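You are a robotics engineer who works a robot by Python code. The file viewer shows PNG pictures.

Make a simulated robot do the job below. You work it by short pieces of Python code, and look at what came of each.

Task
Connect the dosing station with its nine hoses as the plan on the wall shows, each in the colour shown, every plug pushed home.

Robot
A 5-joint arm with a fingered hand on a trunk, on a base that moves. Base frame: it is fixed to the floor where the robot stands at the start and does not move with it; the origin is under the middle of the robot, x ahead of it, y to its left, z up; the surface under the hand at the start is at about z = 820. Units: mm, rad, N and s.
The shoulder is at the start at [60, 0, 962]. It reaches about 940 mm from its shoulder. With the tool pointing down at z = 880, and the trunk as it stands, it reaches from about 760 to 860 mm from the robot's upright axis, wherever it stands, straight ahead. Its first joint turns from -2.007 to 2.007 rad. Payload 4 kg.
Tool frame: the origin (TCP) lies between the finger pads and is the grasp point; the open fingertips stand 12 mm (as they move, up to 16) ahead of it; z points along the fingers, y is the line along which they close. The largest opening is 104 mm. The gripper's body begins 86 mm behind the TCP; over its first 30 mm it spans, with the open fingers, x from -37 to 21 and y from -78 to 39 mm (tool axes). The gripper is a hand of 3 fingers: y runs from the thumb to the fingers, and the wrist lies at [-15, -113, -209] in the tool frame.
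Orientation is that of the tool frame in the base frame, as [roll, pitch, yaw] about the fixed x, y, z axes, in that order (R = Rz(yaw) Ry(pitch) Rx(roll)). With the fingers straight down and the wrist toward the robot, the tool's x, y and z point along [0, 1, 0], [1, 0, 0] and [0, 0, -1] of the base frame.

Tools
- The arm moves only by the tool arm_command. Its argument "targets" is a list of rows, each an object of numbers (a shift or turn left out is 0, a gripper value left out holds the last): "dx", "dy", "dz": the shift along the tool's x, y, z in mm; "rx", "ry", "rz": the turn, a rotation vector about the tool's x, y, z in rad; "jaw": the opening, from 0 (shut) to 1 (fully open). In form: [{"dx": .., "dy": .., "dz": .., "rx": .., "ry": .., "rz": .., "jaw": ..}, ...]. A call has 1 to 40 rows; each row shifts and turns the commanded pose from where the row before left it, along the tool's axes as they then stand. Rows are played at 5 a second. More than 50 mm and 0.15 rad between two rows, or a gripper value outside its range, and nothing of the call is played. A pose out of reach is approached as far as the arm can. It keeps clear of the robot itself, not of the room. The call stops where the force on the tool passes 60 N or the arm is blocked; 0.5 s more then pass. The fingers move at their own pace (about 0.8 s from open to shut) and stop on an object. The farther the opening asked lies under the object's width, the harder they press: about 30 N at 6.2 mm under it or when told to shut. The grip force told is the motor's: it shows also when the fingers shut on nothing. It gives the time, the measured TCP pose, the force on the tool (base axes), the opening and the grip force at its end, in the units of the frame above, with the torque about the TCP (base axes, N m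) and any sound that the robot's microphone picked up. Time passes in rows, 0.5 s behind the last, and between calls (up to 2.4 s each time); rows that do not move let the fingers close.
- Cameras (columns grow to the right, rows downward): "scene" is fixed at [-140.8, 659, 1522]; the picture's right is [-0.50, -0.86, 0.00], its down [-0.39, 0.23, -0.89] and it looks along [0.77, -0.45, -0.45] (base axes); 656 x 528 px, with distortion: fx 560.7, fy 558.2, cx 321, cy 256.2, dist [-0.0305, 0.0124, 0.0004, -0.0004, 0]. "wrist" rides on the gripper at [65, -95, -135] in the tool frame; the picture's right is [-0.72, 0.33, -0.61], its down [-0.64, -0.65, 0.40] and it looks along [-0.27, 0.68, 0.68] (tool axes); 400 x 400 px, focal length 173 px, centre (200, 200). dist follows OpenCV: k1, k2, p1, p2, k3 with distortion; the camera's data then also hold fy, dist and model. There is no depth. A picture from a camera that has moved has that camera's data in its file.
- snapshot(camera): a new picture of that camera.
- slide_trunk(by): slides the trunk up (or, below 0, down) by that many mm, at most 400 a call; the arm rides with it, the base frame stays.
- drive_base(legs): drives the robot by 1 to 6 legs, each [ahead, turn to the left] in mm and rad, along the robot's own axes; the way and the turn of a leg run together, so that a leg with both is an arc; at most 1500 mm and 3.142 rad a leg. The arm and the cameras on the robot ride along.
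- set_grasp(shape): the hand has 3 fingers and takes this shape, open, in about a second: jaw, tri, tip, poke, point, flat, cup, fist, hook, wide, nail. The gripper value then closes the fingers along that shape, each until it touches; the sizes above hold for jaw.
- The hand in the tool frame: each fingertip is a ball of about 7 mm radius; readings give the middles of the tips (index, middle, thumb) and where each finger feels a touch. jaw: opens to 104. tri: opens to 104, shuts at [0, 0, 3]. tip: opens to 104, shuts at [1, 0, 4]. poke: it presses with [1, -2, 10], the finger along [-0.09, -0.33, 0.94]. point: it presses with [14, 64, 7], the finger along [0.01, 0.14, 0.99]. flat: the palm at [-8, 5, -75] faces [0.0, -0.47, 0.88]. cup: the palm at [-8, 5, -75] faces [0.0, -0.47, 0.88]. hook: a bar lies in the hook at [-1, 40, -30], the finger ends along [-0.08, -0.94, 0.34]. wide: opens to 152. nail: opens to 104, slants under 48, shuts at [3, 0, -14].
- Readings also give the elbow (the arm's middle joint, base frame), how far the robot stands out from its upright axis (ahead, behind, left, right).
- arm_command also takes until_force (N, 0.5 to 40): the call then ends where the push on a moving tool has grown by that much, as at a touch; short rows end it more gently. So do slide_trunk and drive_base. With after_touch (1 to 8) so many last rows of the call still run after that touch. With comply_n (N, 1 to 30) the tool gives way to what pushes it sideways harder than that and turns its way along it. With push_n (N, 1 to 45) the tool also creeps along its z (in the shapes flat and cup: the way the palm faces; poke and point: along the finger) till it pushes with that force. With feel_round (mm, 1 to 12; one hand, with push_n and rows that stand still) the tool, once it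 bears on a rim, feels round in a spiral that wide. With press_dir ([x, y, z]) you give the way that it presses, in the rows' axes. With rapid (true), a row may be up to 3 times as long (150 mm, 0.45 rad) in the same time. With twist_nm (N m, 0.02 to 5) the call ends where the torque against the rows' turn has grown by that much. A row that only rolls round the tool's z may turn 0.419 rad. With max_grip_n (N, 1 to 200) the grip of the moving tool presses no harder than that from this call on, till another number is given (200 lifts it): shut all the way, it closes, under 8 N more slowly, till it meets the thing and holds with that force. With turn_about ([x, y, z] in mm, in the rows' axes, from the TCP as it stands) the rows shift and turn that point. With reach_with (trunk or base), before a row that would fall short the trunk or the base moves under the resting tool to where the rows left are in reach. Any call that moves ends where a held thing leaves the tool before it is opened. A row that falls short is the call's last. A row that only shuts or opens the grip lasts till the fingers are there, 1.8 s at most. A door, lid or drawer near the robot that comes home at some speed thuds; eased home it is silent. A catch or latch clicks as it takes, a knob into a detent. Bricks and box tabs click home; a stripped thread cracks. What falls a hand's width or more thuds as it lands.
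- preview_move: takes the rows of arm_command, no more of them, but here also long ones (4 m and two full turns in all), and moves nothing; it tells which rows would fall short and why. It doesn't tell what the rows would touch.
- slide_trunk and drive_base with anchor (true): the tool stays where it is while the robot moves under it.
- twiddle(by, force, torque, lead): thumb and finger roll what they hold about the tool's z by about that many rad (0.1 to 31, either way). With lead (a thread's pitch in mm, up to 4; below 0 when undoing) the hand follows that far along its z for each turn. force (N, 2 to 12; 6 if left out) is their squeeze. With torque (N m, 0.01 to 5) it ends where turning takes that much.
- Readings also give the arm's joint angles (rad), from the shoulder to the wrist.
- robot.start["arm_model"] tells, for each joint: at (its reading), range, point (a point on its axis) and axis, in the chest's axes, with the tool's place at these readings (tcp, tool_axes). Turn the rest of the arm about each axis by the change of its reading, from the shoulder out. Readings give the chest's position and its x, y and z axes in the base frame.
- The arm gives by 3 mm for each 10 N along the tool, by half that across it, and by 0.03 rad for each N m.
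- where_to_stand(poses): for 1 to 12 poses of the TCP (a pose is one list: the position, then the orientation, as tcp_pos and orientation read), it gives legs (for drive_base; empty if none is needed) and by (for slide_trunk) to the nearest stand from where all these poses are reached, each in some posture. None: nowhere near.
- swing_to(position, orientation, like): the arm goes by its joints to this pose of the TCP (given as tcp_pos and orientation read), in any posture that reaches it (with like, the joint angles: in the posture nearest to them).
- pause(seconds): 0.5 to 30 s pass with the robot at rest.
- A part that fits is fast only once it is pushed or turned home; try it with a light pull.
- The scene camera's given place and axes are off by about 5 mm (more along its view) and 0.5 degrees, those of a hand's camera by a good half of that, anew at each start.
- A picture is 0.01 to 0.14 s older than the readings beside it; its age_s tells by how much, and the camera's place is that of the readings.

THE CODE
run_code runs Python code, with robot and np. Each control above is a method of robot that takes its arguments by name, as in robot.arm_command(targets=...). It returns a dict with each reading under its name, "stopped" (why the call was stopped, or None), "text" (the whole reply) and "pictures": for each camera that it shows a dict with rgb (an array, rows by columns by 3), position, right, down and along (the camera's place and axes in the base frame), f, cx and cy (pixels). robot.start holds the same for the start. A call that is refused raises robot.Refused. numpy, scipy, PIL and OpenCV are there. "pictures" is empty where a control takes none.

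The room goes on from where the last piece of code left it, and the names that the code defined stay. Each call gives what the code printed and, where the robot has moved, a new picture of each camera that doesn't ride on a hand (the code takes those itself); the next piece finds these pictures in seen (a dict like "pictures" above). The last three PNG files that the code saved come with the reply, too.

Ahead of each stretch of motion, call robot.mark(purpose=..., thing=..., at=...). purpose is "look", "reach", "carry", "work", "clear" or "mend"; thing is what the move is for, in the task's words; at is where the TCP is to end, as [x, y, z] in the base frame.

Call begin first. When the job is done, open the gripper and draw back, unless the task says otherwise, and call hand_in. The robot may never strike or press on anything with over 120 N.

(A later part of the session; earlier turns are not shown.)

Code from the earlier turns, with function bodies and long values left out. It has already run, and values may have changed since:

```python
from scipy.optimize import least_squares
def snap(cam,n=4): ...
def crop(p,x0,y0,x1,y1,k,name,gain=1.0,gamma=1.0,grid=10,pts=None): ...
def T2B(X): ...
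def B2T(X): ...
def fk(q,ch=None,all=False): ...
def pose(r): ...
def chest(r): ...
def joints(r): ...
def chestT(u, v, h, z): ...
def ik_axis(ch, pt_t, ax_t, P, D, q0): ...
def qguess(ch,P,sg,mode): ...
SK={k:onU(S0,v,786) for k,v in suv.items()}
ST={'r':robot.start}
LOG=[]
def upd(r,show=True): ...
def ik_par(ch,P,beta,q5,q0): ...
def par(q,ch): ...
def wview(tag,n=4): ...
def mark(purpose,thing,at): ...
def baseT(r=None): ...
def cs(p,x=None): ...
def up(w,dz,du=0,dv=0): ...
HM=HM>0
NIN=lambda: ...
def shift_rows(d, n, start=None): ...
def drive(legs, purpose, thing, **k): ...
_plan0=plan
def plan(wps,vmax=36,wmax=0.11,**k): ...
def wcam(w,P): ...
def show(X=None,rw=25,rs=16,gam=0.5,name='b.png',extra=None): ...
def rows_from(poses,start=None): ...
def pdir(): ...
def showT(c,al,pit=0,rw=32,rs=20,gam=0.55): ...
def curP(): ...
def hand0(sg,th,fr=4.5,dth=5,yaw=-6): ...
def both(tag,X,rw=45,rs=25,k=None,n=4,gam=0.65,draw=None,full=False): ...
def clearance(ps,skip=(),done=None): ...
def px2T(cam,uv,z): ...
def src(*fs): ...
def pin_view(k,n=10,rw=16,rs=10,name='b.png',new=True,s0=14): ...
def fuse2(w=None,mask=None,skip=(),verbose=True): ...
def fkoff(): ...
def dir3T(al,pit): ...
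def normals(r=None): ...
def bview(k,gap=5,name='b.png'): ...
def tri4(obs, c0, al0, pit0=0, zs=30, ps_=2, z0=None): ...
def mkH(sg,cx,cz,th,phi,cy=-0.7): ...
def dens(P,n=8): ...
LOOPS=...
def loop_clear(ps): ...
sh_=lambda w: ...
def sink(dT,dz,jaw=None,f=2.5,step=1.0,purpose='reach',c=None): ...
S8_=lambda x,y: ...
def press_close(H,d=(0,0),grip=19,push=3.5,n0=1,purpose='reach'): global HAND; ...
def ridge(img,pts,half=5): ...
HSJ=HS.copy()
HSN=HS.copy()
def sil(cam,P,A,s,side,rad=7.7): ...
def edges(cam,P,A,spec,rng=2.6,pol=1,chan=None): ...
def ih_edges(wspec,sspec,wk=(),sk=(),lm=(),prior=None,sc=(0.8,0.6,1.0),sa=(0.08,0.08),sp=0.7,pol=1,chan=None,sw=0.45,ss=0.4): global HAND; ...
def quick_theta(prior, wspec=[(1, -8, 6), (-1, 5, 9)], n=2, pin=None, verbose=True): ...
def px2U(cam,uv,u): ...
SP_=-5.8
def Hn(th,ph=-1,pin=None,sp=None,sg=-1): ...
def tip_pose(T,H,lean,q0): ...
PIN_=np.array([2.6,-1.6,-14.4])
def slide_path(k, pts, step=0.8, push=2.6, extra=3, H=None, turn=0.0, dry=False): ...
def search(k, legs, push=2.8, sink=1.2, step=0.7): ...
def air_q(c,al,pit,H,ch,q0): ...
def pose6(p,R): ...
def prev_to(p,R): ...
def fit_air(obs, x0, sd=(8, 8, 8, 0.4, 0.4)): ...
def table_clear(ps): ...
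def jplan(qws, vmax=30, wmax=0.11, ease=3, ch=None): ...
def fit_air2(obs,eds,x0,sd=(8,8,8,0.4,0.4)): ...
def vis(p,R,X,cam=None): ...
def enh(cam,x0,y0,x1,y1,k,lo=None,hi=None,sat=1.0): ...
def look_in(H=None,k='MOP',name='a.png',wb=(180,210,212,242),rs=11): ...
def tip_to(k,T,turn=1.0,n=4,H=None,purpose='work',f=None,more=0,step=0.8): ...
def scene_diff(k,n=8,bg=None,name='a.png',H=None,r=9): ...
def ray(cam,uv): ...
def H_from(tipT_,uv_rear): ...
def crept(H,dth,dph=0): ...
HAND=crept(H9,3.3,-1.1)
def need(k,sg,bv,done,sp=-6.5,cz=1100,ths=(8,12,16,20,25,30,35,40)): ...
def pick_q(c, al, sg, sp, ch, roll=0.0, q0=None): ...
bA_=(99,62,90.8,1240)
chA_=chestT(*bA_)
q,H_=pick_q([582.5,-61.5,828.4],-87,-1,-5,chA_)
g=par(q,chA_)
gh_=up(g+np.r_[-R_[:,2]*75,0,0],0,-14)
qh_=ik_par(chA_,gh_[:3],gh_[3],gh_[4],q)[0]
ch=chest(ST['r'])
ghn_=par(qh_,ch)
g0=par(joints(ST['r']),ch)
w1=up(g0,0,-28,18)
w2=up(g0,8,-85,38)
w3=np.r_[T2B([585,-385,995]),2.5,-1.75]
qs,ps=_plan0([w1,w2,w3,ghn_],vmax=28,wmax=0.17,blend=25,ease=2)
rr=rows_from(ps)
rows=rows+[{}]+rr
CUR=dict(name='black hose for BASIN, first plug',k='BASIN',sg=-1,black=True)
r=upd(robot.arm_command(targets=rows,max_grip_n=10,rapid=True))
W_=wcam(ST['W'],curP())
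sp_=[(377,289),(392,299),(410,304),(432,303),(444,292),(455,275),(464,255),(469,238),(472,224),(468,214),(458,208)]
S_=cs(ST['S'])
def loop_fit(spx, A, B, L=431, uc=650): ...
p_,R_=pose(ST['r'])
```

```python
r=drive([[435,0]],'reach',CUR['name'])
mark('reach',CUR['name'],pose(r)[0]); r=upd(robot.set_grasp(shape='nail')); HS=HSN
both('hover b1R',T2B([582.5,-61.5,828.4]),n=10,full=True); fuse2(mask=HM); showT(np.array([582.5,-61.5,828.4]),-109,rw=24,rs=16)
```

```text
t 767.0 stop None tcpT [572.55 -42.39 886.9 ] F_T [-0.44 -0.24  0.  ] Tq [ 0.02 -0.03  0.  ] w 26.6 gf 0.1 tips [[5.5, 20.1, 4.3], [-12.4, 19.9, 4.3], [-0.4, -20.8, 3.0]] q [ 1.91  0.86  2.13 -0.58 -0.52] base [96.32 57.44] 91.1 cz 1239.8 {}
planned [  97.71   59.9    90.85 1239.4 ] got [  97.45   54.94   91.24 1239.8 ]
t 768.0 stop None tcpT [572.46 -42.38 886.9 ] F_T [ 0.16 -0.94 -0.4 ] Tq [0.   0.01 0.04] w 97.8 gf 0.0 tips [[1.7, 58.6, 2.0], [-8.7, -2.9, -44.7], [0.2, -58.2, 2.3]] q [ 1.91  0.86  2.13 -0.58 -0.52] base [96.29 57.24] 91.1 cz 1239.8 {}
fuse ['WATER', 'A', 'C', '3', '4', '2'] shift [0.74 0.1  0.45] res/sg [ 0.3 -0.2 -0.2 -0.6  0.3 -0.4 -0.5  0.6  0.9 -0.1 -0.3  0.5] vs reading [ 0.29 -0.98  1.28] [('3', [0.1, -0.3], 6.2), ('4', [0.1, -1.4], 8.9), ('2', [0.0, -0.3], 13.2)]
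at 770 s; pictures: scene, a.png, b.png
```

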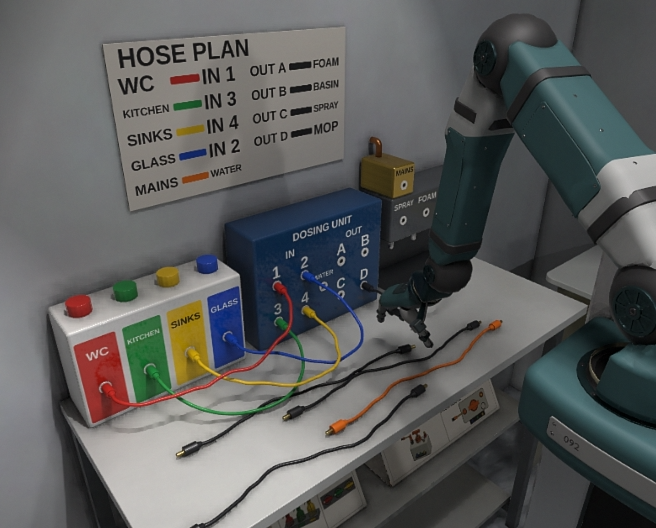

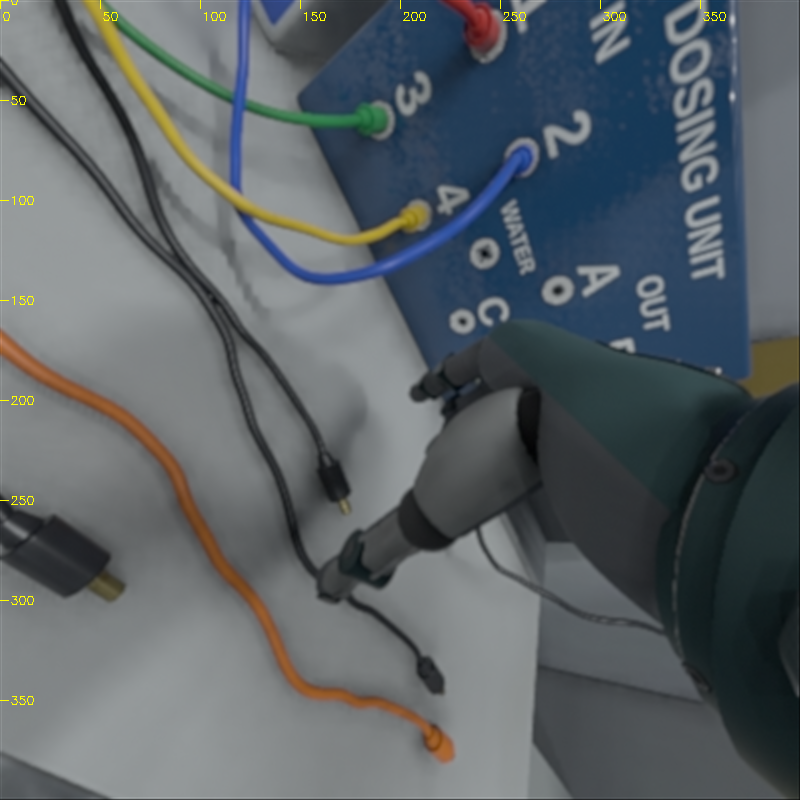

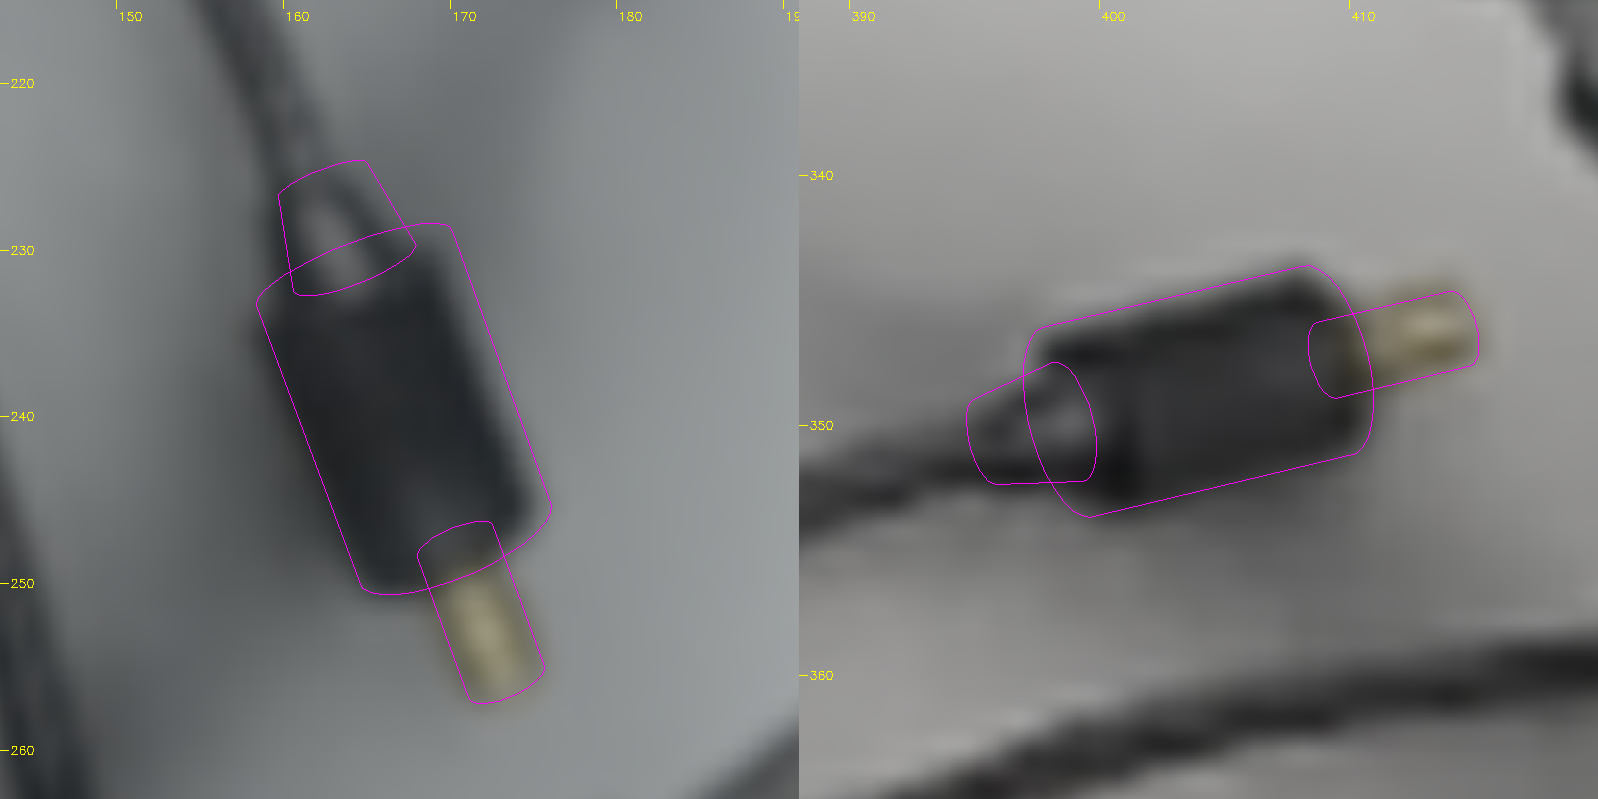

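```python
import time
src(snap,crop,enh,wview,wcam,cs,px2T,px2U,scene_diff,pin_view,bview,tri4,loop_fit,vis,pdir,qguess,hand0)
S_=snap('scene',4)
from PIL import Image
Image.fromarray(np.clip(S_['rgb'],0,255).astype(np.uint8)).resize((1312,1056),Image.LANCZOS).save('sc.png')
```

```text
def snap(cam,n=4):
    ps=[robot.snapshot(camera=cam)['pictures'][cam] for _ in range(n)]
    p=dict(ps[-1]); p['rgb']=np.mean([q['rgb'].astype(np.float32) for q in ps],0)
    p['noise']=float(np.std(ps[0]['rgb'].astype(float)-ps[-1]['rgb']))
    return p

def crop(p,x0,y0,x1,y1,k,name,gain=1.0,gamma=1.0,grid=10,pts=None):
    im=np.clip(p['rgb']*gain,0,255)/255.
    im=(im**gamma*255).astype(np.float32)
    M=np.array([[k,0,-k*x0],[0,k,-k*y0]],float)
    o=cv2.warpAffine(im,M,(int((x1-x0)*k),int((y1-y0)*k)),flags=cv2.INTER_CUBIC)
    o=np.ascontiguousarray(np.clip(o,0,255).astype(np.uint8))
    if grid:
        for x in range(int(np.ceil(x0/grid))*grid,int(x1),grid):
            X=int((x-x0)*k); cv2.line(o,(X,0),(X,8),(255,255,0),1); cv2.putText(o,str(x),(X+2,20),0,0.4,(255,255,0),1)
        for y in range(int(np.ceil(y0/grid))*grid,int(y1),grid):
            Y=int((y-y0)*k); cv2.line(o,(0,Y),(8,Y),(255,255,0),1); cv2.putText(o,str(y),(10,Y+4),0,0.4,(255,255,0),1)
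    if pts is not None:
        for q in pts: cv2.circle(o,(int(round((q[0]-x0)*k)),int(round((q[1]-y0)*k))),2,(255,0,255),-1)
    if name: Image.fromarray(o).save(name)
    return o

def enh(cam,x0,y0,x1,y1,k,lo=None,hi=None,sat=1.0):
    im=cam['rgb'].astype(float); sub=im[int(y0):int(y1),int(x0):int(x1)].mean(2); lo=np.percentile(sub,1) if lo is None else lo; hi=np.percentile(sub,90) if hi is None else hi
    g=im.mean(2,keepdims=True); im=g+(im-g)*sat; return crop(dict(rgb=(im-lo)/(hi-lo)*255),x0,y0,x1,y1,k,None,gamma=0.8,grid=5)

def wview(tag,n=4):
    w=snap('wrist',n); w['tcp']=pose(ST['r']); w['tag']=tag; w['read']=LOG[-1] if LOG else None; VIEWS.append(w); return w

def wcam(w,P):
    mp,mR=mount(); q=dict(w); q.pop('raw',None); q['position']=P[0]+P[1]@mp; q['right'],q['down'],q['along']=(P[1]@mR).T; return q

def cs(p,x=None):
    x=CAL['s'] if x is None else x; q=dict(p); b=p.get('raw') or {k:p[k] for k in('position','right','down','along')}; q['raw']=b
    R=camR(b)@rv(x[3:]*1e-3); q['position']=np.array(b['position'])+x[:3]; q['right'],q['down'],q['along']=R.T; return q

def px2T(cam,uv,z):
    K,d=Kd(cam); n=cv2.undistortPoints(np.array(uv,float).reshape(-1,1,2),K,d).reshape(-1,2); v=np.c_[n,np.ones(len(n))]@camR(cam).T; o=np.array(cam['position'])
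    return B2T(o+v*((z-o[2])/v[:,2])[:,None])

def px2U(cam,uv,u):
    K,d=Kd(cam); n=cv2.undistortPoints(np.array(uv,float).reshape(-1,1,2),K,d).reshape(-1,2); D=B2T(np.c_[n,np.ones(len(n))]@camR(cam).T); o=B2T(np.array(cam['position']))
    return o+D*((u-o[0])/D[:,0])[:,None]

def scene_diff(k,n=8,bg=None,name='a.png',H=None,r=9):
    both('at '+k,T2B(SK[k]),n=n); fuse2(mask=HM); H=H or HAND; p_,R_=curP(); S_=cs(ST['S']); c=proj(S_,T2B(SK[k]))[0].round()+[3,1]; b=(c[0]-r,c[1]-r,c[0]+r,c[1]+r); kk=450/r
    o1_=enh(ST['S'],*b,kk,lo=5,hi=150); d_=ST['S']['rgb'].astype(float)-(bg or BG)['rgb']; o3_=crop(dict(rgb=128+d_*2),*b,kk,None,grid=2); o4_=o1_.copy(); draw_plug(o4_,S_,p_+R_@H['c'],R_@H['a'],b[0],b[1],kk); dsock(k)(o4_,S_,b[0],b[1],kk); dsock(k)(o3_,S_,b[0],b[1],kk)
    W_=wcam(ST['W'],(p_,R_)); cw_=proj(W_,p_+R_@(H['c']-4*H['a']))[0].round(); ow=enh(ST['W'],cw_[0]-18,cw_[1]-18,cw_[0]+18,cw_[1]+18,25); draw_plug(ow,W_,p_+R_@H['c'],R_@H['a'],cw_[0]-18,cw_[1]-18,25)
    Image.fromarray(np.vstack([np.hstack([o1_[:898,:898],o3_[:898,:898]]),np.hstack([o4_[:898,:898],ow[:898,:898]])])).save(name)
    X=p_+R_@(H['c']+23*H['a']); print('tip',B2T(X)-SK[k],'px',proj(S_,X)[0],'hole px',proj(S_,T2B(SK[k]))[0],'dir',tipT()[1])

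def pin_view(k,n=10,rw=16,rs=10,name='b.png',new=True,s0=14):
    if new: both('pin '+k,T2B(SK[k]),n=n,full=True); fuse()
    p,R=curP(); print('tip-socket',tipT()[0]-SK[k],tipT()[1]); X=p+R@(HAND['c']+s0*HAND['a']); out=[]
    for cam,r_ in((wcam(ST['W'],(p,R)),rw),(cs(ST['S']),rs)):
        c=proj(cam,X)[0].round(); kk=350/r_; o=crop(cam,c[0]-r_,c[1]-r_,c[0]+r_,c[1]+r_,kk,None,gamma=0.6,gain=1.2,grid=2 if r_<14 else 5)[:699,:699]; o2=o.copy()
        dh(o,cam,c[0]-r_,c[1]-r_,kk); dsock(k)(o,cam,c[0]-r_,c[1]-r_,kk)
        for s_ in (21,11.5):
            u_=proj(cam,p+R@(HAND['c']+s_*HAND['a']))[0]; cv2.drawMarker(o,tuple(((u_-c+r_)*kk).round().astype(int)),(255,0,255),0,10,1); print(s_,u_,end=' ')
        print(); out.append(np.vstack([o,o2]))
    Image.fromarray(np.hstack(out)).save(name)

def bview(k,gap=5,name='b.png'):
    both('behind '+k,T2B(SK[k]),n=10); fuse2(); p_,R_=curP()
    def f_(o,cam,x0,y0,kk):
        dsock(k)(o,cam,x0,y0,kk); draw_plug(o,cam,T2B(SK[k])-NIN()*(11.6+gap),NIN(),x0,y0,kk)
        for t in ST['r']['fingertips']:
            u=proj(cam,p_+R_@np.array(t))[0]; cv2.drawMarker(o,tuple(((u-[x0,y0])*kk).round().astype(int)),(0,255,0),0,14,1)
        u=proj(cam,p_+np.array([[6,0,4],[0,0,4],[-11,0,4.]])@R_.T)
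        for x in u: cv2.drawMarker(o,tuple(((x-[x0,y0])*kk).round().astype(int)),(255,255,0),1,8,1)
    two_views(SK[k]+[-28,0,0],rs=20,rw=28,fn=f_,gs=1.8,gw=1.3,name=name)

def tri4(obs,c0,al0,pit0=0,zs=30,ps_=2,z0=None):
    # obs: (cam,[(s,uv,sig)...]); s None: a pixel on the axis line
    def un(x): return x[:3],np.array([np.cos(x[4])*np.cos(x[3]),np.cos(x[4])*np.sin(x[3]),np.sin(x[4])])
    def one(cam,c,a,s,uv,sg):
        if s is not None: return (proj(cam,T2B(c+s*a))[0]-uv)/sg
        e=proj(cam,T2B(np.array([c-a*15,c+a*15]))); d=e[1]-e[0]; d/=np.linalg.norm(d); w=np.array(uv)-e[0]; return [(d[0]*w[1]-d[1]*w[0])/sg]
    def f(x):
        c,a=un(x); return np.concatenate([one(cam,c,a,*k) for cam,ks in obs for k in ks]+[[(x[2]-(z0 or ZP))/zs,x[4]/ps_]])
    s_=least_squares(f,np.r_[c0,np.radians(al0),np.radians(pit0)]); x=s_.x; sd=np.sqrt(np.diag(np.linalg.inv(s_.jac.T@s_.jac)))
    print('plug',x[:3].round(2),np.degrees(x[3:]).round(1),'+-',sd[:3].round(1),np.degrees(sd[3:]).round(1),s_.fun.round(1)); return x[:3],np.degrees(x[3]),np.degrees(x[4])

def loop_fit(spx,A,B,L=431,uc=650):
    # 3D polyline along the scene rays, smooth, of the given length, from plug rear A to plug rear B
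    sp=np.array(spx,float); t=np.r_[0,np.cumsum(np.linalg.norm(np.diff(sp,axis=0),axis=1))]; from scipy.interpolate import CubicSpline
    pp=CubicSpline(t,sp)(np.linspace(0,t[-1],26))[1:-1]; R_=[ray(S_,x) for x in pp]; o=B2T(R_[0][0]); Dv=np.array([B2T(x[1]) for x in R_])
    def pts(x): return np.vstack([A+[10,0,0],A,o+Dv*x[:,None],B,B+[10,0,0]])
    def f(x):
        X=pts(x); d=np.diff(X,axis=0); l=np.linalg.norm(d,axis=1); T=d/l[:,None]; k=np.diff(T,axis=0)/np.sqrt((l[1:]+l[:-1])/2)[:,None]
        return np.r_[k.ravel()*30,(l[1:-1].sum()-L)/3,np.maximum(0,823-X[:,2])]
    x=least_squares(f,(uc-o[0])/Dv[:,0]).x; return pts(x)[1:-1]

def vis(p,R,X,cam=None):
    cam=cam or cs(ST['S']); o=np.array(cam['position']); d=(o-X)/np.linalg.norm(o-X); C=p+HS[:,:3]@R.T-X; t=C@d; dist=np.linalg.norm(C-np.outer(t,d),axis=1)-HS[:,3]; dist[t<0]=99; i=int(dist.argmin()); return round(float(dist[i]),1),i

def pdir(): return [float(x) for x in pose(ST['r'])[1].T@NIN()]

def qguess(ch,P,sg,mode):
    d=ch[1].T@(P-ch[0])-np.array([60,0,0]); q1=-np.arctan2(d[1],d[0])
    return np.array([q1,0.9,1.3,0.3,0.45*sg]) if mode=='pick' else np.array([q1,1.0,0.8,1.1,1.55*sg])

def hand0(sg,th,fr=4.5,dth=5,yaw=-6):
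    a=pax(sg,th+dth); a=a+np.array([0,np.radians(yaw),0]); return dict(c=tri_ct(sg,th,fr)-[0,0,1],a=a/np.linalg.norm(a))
at 772 s; pictures: sc.png
```

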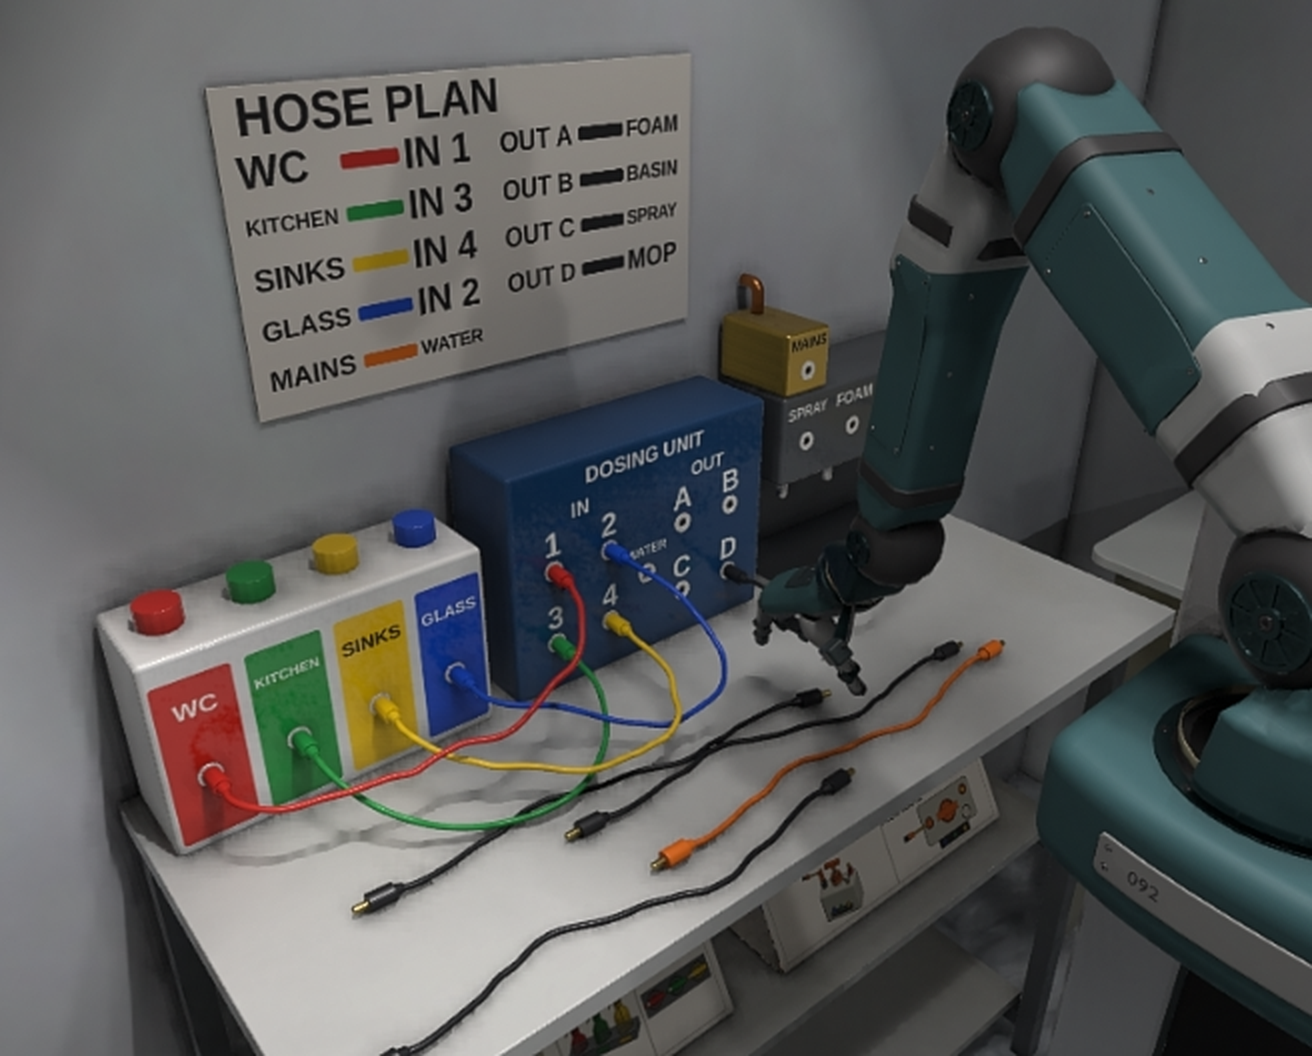

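```python
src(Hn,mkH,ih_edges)
c_=np.array([581.8,-62.3,828.4])
both('pre',T2B(c_),n=8,full=True); fuse2(mask=HM); showT(c_,-109,rw=26,rs=16)
print(joints(ST['r']),baseT(),chest(ST['r']))
```

```text
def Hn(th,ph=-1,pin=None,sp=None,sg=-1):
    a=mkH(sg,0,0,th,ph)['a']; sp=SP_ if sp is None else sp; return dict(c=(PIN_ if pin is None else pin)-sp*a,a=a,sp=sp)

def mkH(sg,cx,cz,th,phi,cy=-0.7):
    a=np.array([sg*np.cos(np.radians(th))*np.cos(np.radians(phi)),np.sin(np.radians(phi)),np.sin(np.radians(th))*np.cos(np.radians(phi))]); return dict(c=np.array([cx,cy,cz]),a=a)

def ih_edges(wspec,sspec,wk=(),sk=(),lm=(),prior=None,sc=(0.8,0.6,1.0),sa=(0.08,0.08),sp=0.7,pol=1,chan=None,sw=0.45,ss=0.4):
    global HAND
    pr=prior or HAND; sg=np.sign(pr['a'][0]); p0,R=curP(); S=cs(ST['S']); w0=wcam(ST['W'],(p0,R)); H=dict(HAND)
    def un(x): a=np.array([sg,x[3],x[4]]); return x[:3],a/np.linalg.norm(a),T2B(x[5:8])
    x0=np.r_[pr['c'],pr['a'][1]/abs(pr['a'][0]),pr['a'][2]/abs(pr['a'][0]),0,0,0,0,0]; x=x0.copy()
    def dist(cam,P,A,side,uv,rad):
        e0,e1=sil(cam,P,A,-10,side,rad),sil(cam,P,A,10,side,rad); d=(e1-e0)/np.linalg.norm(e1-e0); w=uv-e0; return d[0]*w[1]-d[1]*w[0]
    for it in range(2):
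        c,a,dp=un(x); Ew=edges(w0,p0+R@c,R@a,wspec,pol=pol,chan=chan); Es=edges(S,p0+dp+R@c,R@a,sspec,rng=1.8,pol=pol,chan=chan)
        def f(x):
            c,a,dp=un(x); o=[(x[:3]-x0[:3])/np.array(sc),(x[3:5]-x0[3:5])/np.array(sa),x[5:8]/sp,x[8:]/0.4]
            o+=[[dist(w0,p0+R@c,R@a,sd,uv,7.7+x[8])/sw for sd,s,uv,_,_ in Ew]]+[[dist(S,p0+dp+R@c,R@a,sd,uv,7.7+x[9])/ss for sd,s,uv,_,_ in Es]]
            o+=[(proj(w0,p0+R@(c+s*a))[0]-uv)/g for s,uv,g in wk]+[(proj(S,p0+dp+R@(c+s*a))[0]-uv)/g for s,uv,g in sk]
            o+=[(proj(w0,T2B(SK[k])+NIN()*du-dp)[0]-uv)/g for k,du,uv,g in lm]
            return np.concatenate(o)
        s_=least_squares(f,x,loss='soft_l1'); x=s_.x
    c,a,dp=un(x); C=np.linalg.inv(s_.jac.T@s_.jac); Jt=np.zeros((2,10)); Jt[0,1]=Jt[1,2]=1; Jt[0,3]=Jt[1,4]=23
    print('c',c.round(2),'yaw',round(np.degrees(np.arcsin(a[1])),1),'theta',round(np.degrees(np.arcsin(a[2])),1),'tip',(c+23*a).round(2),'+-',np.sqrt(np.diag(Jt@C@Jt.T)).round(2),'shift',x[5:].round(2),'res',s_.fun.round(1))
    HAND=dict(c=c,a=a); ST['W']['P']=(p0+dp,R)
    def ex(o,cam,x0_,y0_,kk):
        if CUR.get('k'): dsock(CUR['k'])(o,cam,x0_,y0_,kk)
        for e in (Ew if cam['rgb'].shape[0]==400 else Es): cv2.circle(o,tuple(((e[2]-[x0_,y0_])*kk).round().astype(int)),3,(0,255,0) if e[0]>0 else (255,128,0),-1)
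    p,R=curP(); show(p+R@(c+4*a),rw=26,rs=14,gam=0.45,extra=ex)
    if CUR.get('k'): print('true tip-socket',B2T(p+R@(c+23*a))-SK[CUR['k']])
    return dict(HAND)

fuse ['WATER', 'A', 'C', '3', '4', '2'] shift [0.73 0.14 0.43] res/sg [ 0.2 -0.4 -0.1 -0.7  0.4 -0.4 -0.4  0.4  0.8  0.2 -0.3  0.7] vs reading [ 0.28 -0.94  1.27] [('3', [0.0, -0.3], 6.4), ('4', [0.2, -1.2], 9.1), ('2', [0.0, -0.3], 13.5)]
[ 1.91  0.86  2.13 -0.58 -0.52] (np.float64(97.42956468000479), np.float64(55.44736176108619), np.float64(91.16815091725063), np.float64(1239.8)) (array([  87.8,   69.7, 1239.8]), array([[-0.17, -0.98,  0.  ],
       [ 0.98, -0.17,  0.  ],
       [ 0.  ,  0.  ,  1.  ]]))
at 775 s; pictures: a.png, b.png
```

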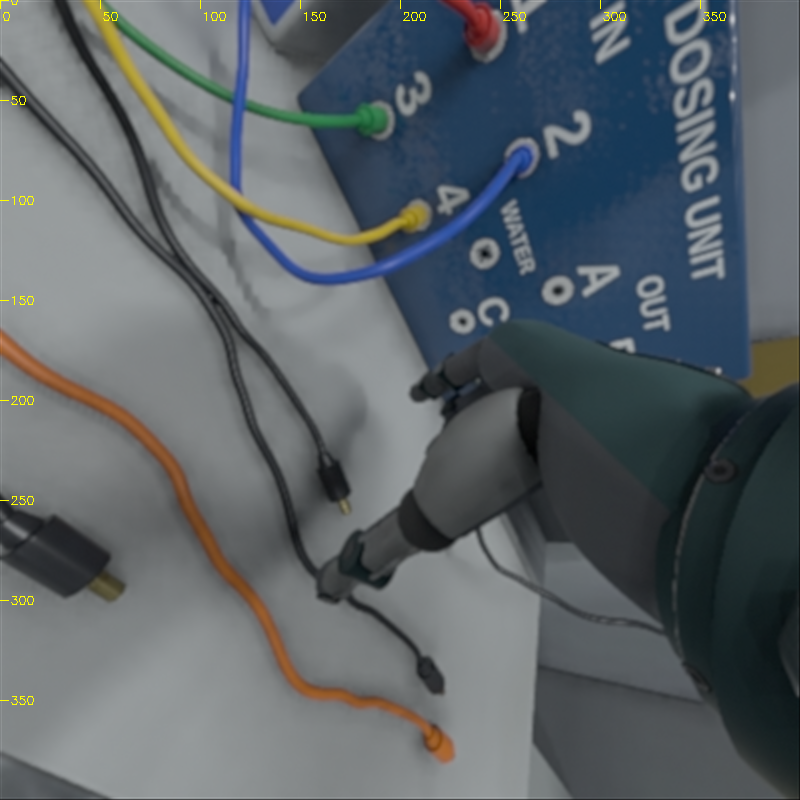

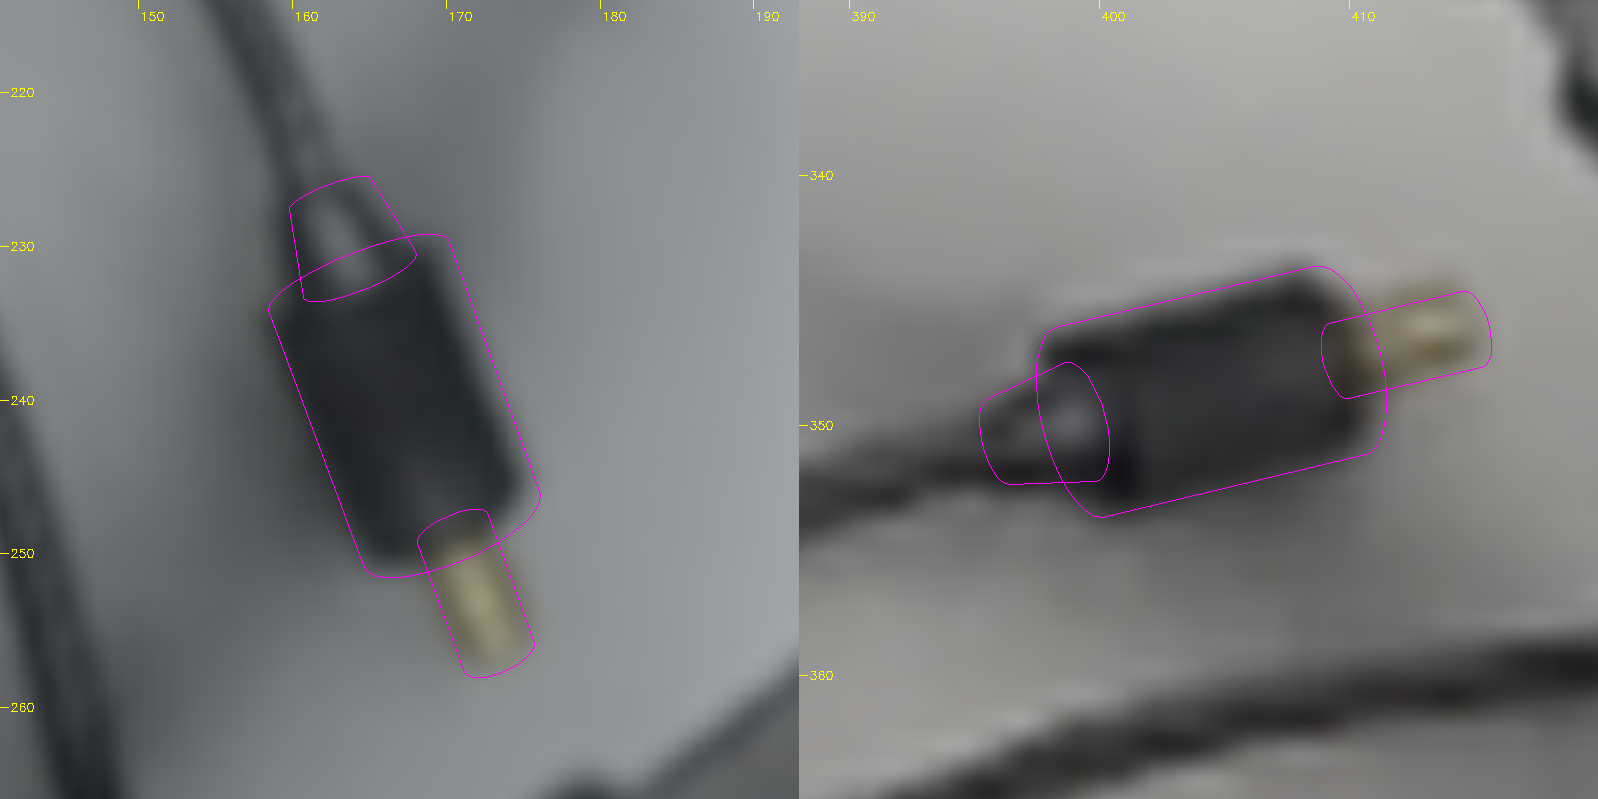

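```python
c_=np.array([581.4,-62.1,828.4]); ch=chest(ST['r']); o_=fkoff(); print('fkoff',o_,SP_)
for al_ in (-85,-87,-90,-93):
    q_,H_=pick_q(c_-o_,al_,-1,-4.5,ch); p_,R_=fk(q_,ch)
    print(al_,q_.round(3),B2T(p_),'theta',np.degrees(np.arcsin(H_['a'][2])).round(1),'ztool',B2T(R_[:,2]).round(2))
for L in LOG[::-1]:
    if L.get('shape')=='nail' and 20<L['width']<36: print(L['t'],L['width'],L['fingertips'],B2T(L['tcp_pos']))
    if L['t']<560: break
W_=wcam(ST['W'],curP())
print(px2T(W_,[(128,220),(137,240),(143,258),(148,275),(158,290)],822.5))
```

```text
fkoff [0.91 0.71 0.22] -5.8
-85 [ 1.94  1.08  1.96 -0.62 -0.55] [582.34 -65.61 815.59] theta 20.4 ztool [ 0.03 -0.35 -0.94]
-87 [ 1.94  1.08  1.95 -0.6  -0.51] [582.22 -65.29 815.37] theta 18.6 ztool [ 0.02 -0.32 -0.95]
-90 [ 1.94  1.08  1.94 -0.57 -0.45] [582.09 -64.8  815.07] theta 16.1 ztool [-0.   -0.28 -0.96]
-93 [ 1.95  1.07  1.94 -0.55 -0.38] [582.01 -64.32 814.8 ] theta 13.7 ztool [-0.01 -0.24 -0.97]
718.9 30.3 [[1.8, 22.3, -13.8], [-9.3, -3.2, -46.2], [1.6, -23.3, -15.3]] [ 440.27 -214.48  894.2 ]
638.0 29.9 [[1.7, 21.5, -14.5], [-9.0, -4.3, -46.9], [1.9, -23.6, -15.6]] [ 663.45 -489.97  812.7 ]
635.3 30.4 [[1.7, 21.5, -14.5], [-9.0, -4.3, -46.9], [1.1, -23.8, -14.6]] [ 664.93 -488.27  844.2 ]
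[[560.22  -6.69 822.5 ]
 [553.17 -30.99 822.5 ]
 [544.66 -51.61 822.5 ]
 [535.89 -70.71 822.5 ]
 [532.61 -95.35 822.5 ]]
at 775 s; pictures: none, as the robot has not moved
```

```python
def nail_land(c,al,sg,sp,jaw=0.28,f=2.5,dry=False,via=(),top=14,vmax=16,roll=0.0,purpose='reach',zlow=-2.5):
    global HAND
    ch=chest(ST['r']); o=fkoff(); q,H=pick_q(np.array(c)-o,al,sg,sp,ch,roll=roll); g=par(q,ch)
    qs,ps=plan(list(via)+[up(g,top),up(g,3.0)],vmax=vmax,wmax=0.08,blend=8,ease=2.2)
    for z in np.arange(1.8,zlow-0.01,-1.0): ps.append(fk(ik_par(ch,up(g,z)[:3],g[3],g[4],qs[-1])[0],ch))
    rows=rows_from(ps); rows[0]['jaw']=jaw; print(q.round(2),len(rows),'theta',np.degrees(np.arcsin(H['a'][2])).round(1),clearance(ps),loop_clear(ps),robot.preview_move(targets=rows)['text'].split('\n')[0])
    if dry: return H
    HAND=H; mark(purpose,CUR['name'],g[:3]); r=upd(robot.arm_command(targets=rows,until_force=f)); both('down',T2B(c),n=8); p,R=fuse2(mask=HM)
    print('plug in tool',R.T@(T2B(c)-p),'want',H['c'],'tips T',B2T(p+np.array(r['fingertips'])@R.T)); return H
H0_=nail_land(c_,-88,-1,-4.5); showT(c_,-109,rw=30,rs=18)
```

```text
[ 1.94  1.08  1.95 -0.59 -0.49] 12 theta 17.8 {} {} every row is in reach
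t 781.8 stop stopped in row 12: the force on the tool changed by as much as was asked; the commanded pose now lies on the row's line, as far along as the tool got tcpT [581.23 -64.78 816.1 ] F_T [-0.03  1.12  2.2 ] Tq [-0.03  0.07 -0.08] w 29.6 gf 0.1 tips [[0.9, 22.4, -14.4], [-8.5, -3.8, -47.6], [2.0, -22.3, -15.4]] q [ 1.94  1.08  1.95 -0.6  -0.5 ] base [96.29 57.24] 91.1 cz 1239.1 {"joints allow a turn about the tool's z of": [0.0, 0.0], 'stopped in row 12': "the force on the tool changed by as much as was asked; the commanded pose now lies on the row's line, as far along as the tool got"}
fuse ['WATER', 'A', 'B', 'C', '4'] shift [ 0.06 -0.39  0.25] res/sg [ 0.2 -0.2  0.2 -0.1 -0.3  0.   0.2  0.  -0.1  0.8] vs reading [ 1.06 -0.78 -0.18] [('4', [0.7, -0.1], 20.2)]
plug in tool [ -0.55  -0.74 -12.95] want [ -1.69  -1.6  -13.03] tips T [[604.45 -59.38 829.37]
 [578.16 -59.02 863.81]
 [559.73 -59.74 829.91]]
at 782 s; pictures: scene, b.png
```

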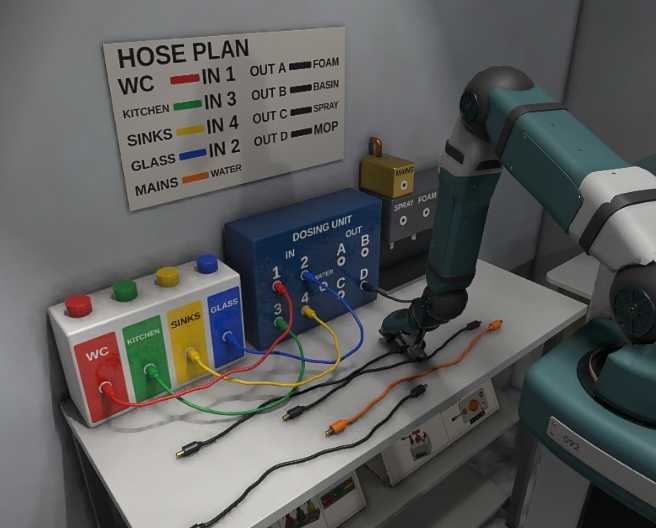

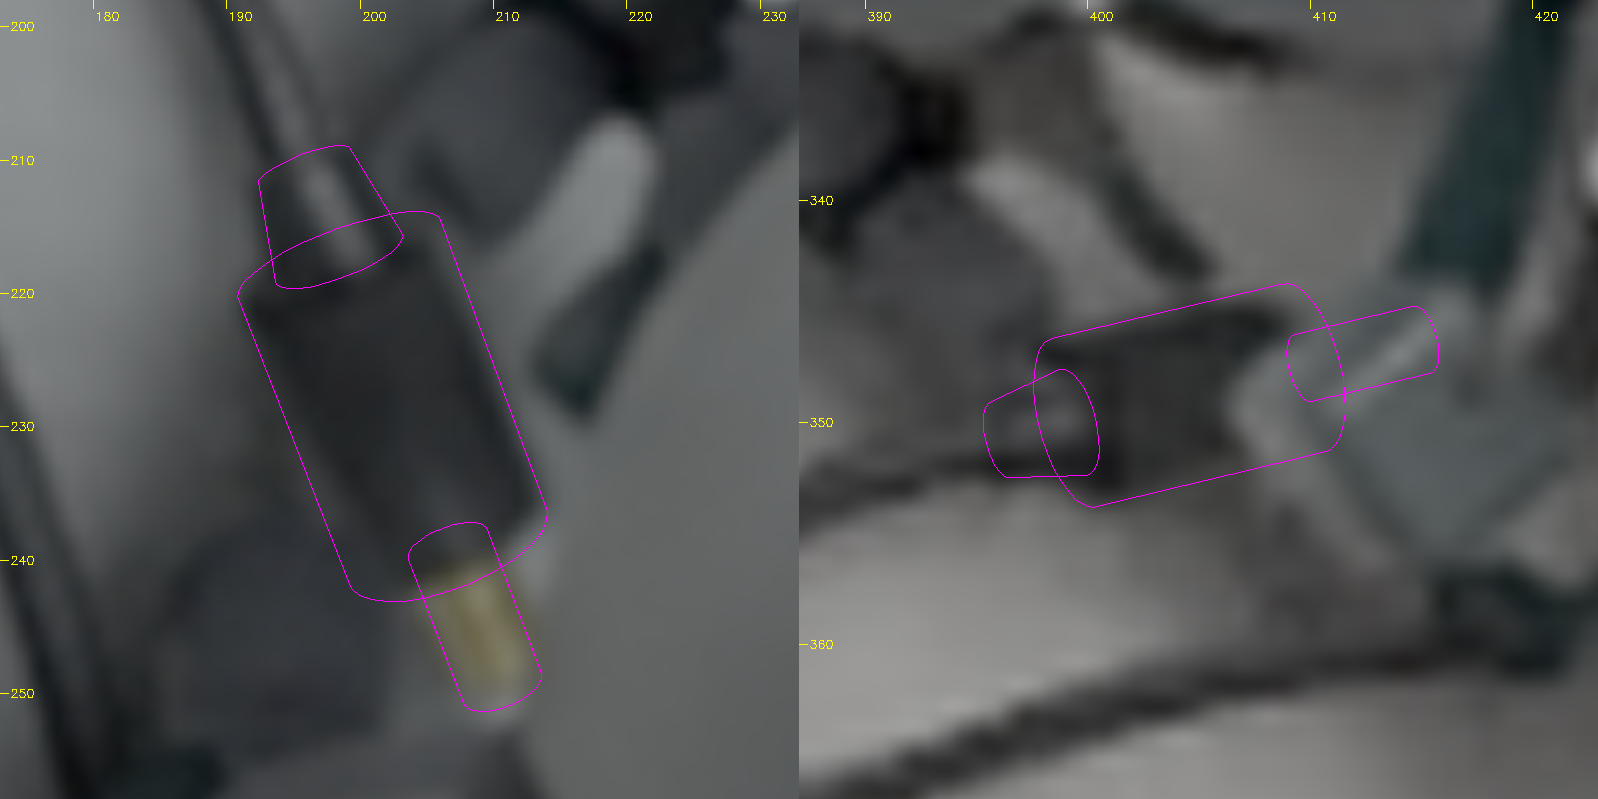

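```python
def nail_close(H,d=(0,0),grip=10,push=3.5,purpose='reach'):
    global HAND
    p0,R0_=pose(ST['r']); mark(purpose,CUR['name'],p0+R0_@np.r_[d,0.5])
    rows=([dict(dx=float(d[0]),dy=float(d[1]))] if np.any(d) else [])+[dict(jaw=0.0)]+[{}]*2
    r=upd(robot.arm_command(targets=rows,push_n=push,max_grip_n=grip)); HAND=dict(H); normals(); both('closed',pose(r)[0],n=10); fuse2(mask=HM); p,R=curP(); show(p+R@HAND['c'],rw=28,rs=16,gam=0.5); return r
r=nail_close(H0_,d=(0.5,0))
```

```text
t 784.3 stop None tcpT [581.5  -63.71 815.8 ] F_T [-1.81  0.08  4.2 ] Tq [ 0.    0.03 -0.02] w 12.0 gf 9.6 tips [[2.0, 11.9, -13.9], [-9.2, -2.9, -58.2], [1.9, -14.9, -15.0]] q [ 1.94  1.08  1.95 -0.59 -0.49] base [96.29 57.24] 91.1 cz 1239.1 {'mean force': [-1.31, 0.32, 3.74], 'touch': [[4.1, 7.2, -14.2], None, [1.8, -10.2, -13.8]], "joints allow a turn about the tool's z of": [0.0, 0.0]}
normals [[2.1, -4.7, -0.3], None, [-0.1, 4.7, 1.2]]
fuse ['WATER', 'A', 'B', 'C', '4'] shift [0.43 0.02 0.45] res/sg [ 0.7  0.1 -0.1 -0.1 -0.3 -0.5 -0.1  0.   0.2  0.3] vs reading [ 0.58 -0.39 -0.24] [('4', [0.1, -0.6], 21.4)]
at 784 s; pictures: scene, b.png
```

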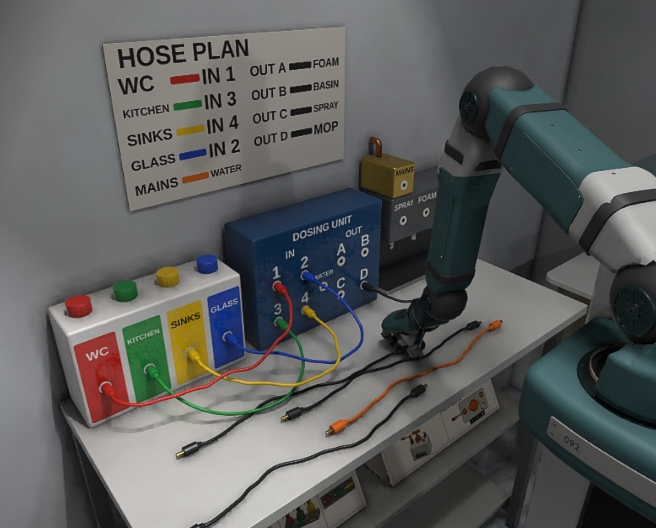

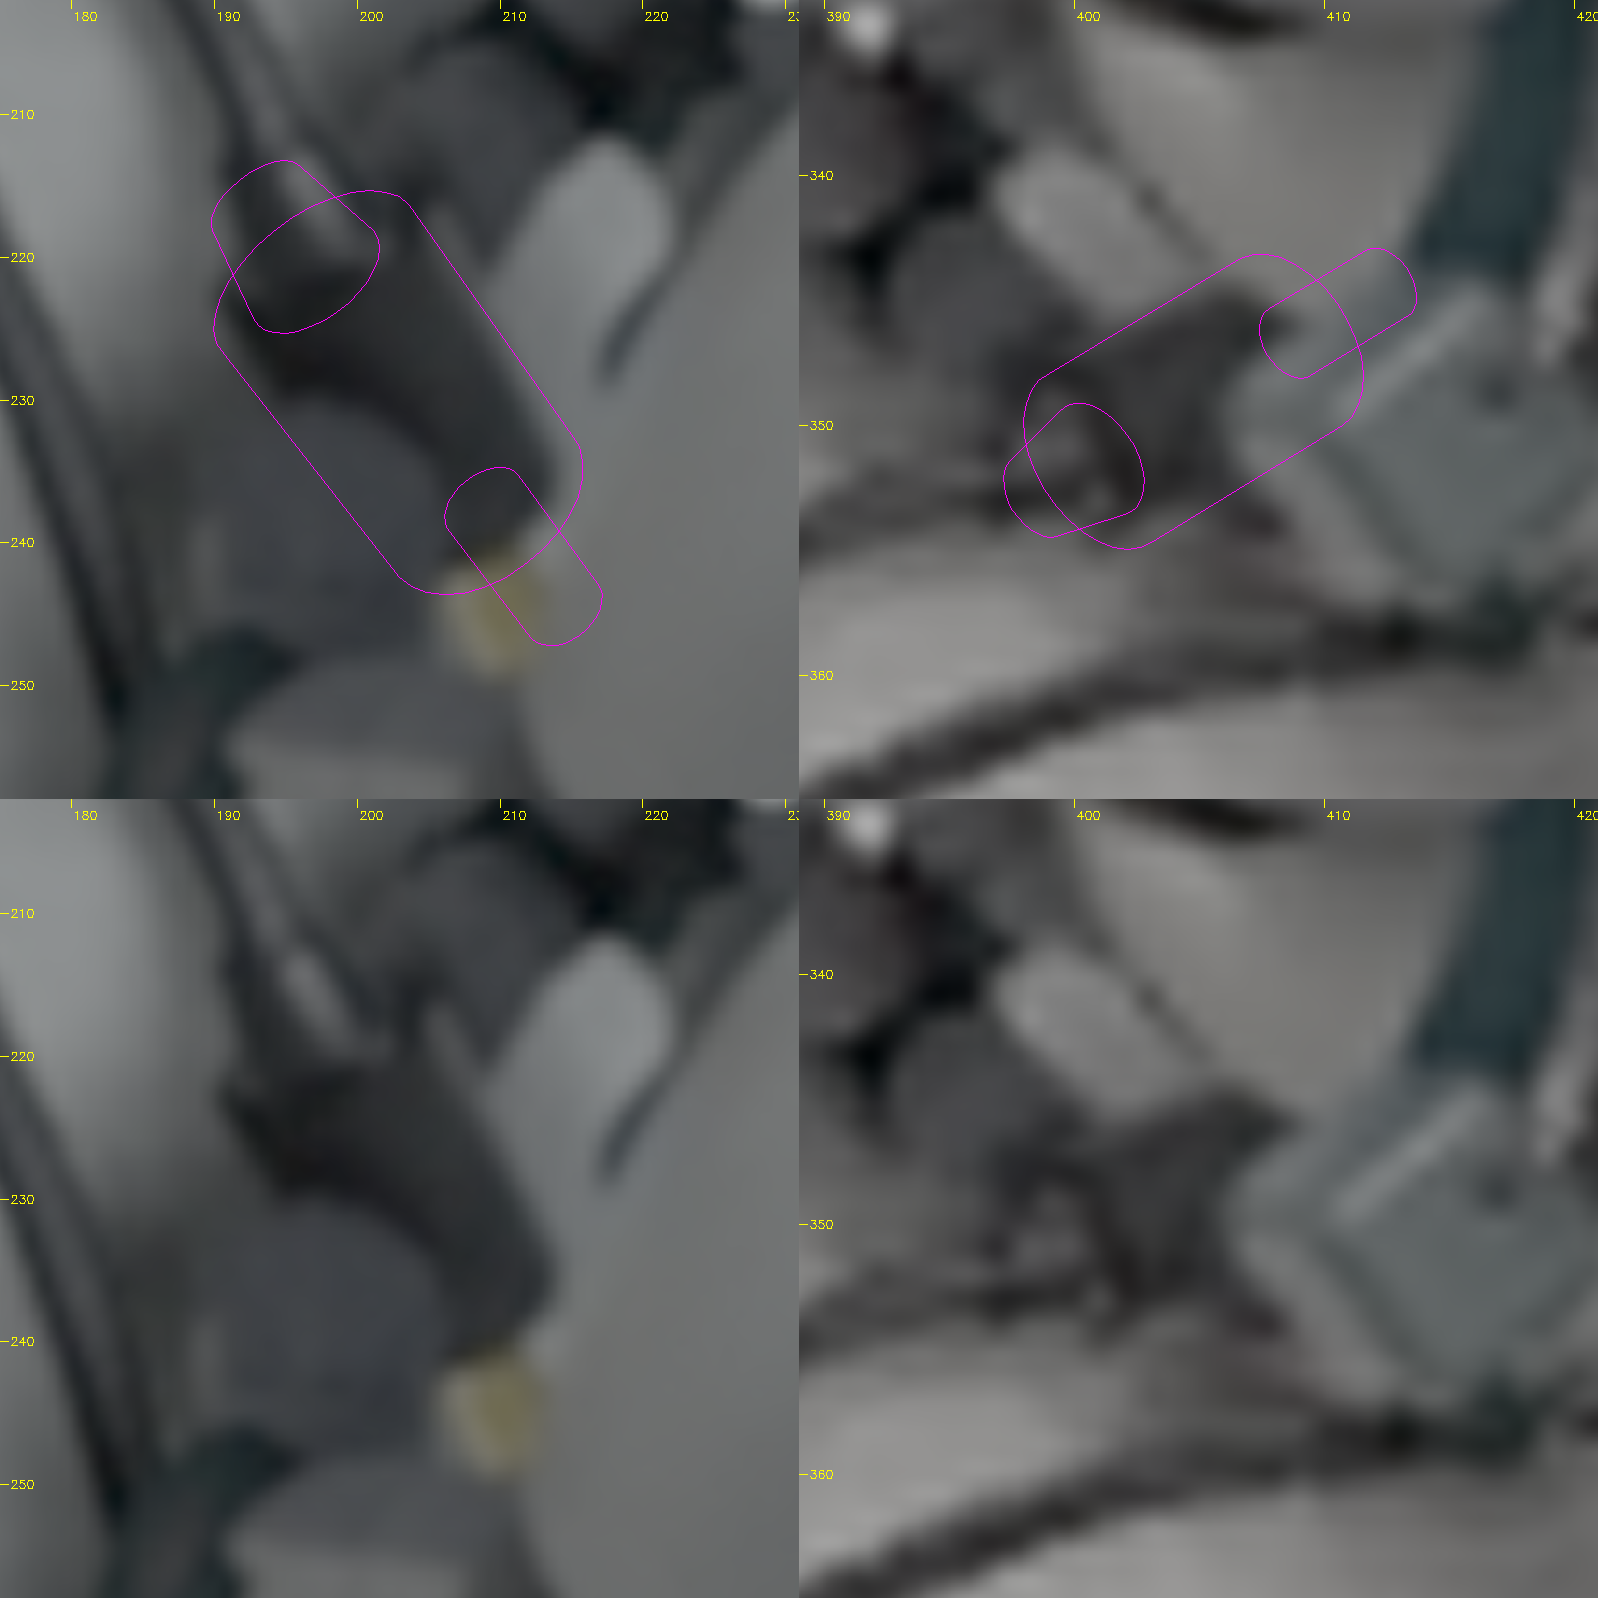

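```python
ch=chest(ST['r']); q=joints(ST['r']); g=par(q,ch)
HAND=Hn(17.8,ph=0,sp=-4.2)
# lift, pitch nose-up by ~20 deg, keep heading
def air_pose(PT_,al,pit,H,ch,q0):
    pin=H['c']+H['sp']*H['a']; q,e=ik_axis(ch,pin,H['a'],T2B(PT_),dir3T(al,pit),q0); assert e<0.05,(q,e); return q
pin0_=B2T(fk(q,ch)[0]+fk(q,ch)[1]@PIN_); print(pin0_)
for al_,pit_ in [(-88,0),(-88,15),(-88,22),(-92,22)]:
    q2=air_pose(pin0_+[0,-15,26],al_,pit_,HAND,ch,q); p2,R2=fk(q2,ch); print(al_,pit_,q2.round(2),B2T(p2),'y',B2T(R2[:,1]).round(2),'z',B2T(R2[:,2]).round(2),table_clear([(p2,R2)]))
    ps=[(p2+T2B([9*t,-430*t,0]),R2) for t in np.linspace(0,1,30)]; print(loop_clear(ps),clearance(ps))
```

```text
[579.99 -57.22 827.36]
Traceback (most recent call last):
  File "code534", line 8, in <module>
    q2=air_pose(pin0_+[0,-15,26],al_,pit_,HAND,ch,q); p2,R2=fk(q2,ch); print(al_,pit_,q2.round(2),B2T(p2),'y',B2T(R2[:,1]).round(2),'z',B2T(R2[:,2]).round(2),table_clear([(p2,R2)]))
  File "code534", line 5, in air_pose
    pin=H['c']+H['sp']*H['a']; q,e=ik_axis(ch,pin,H['a'],T2B(PT_),dir3T(al,pit),q0); assert e<0.05,(q,e); return q
                                                                                            ^^^^^^
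AssertionError: (array([ 1.95,  1.  ,  1.96, -0.49, -0.52]), np.float64(6.388804148789328))
at 784 s; pictures: none, as the robot has not moved
```

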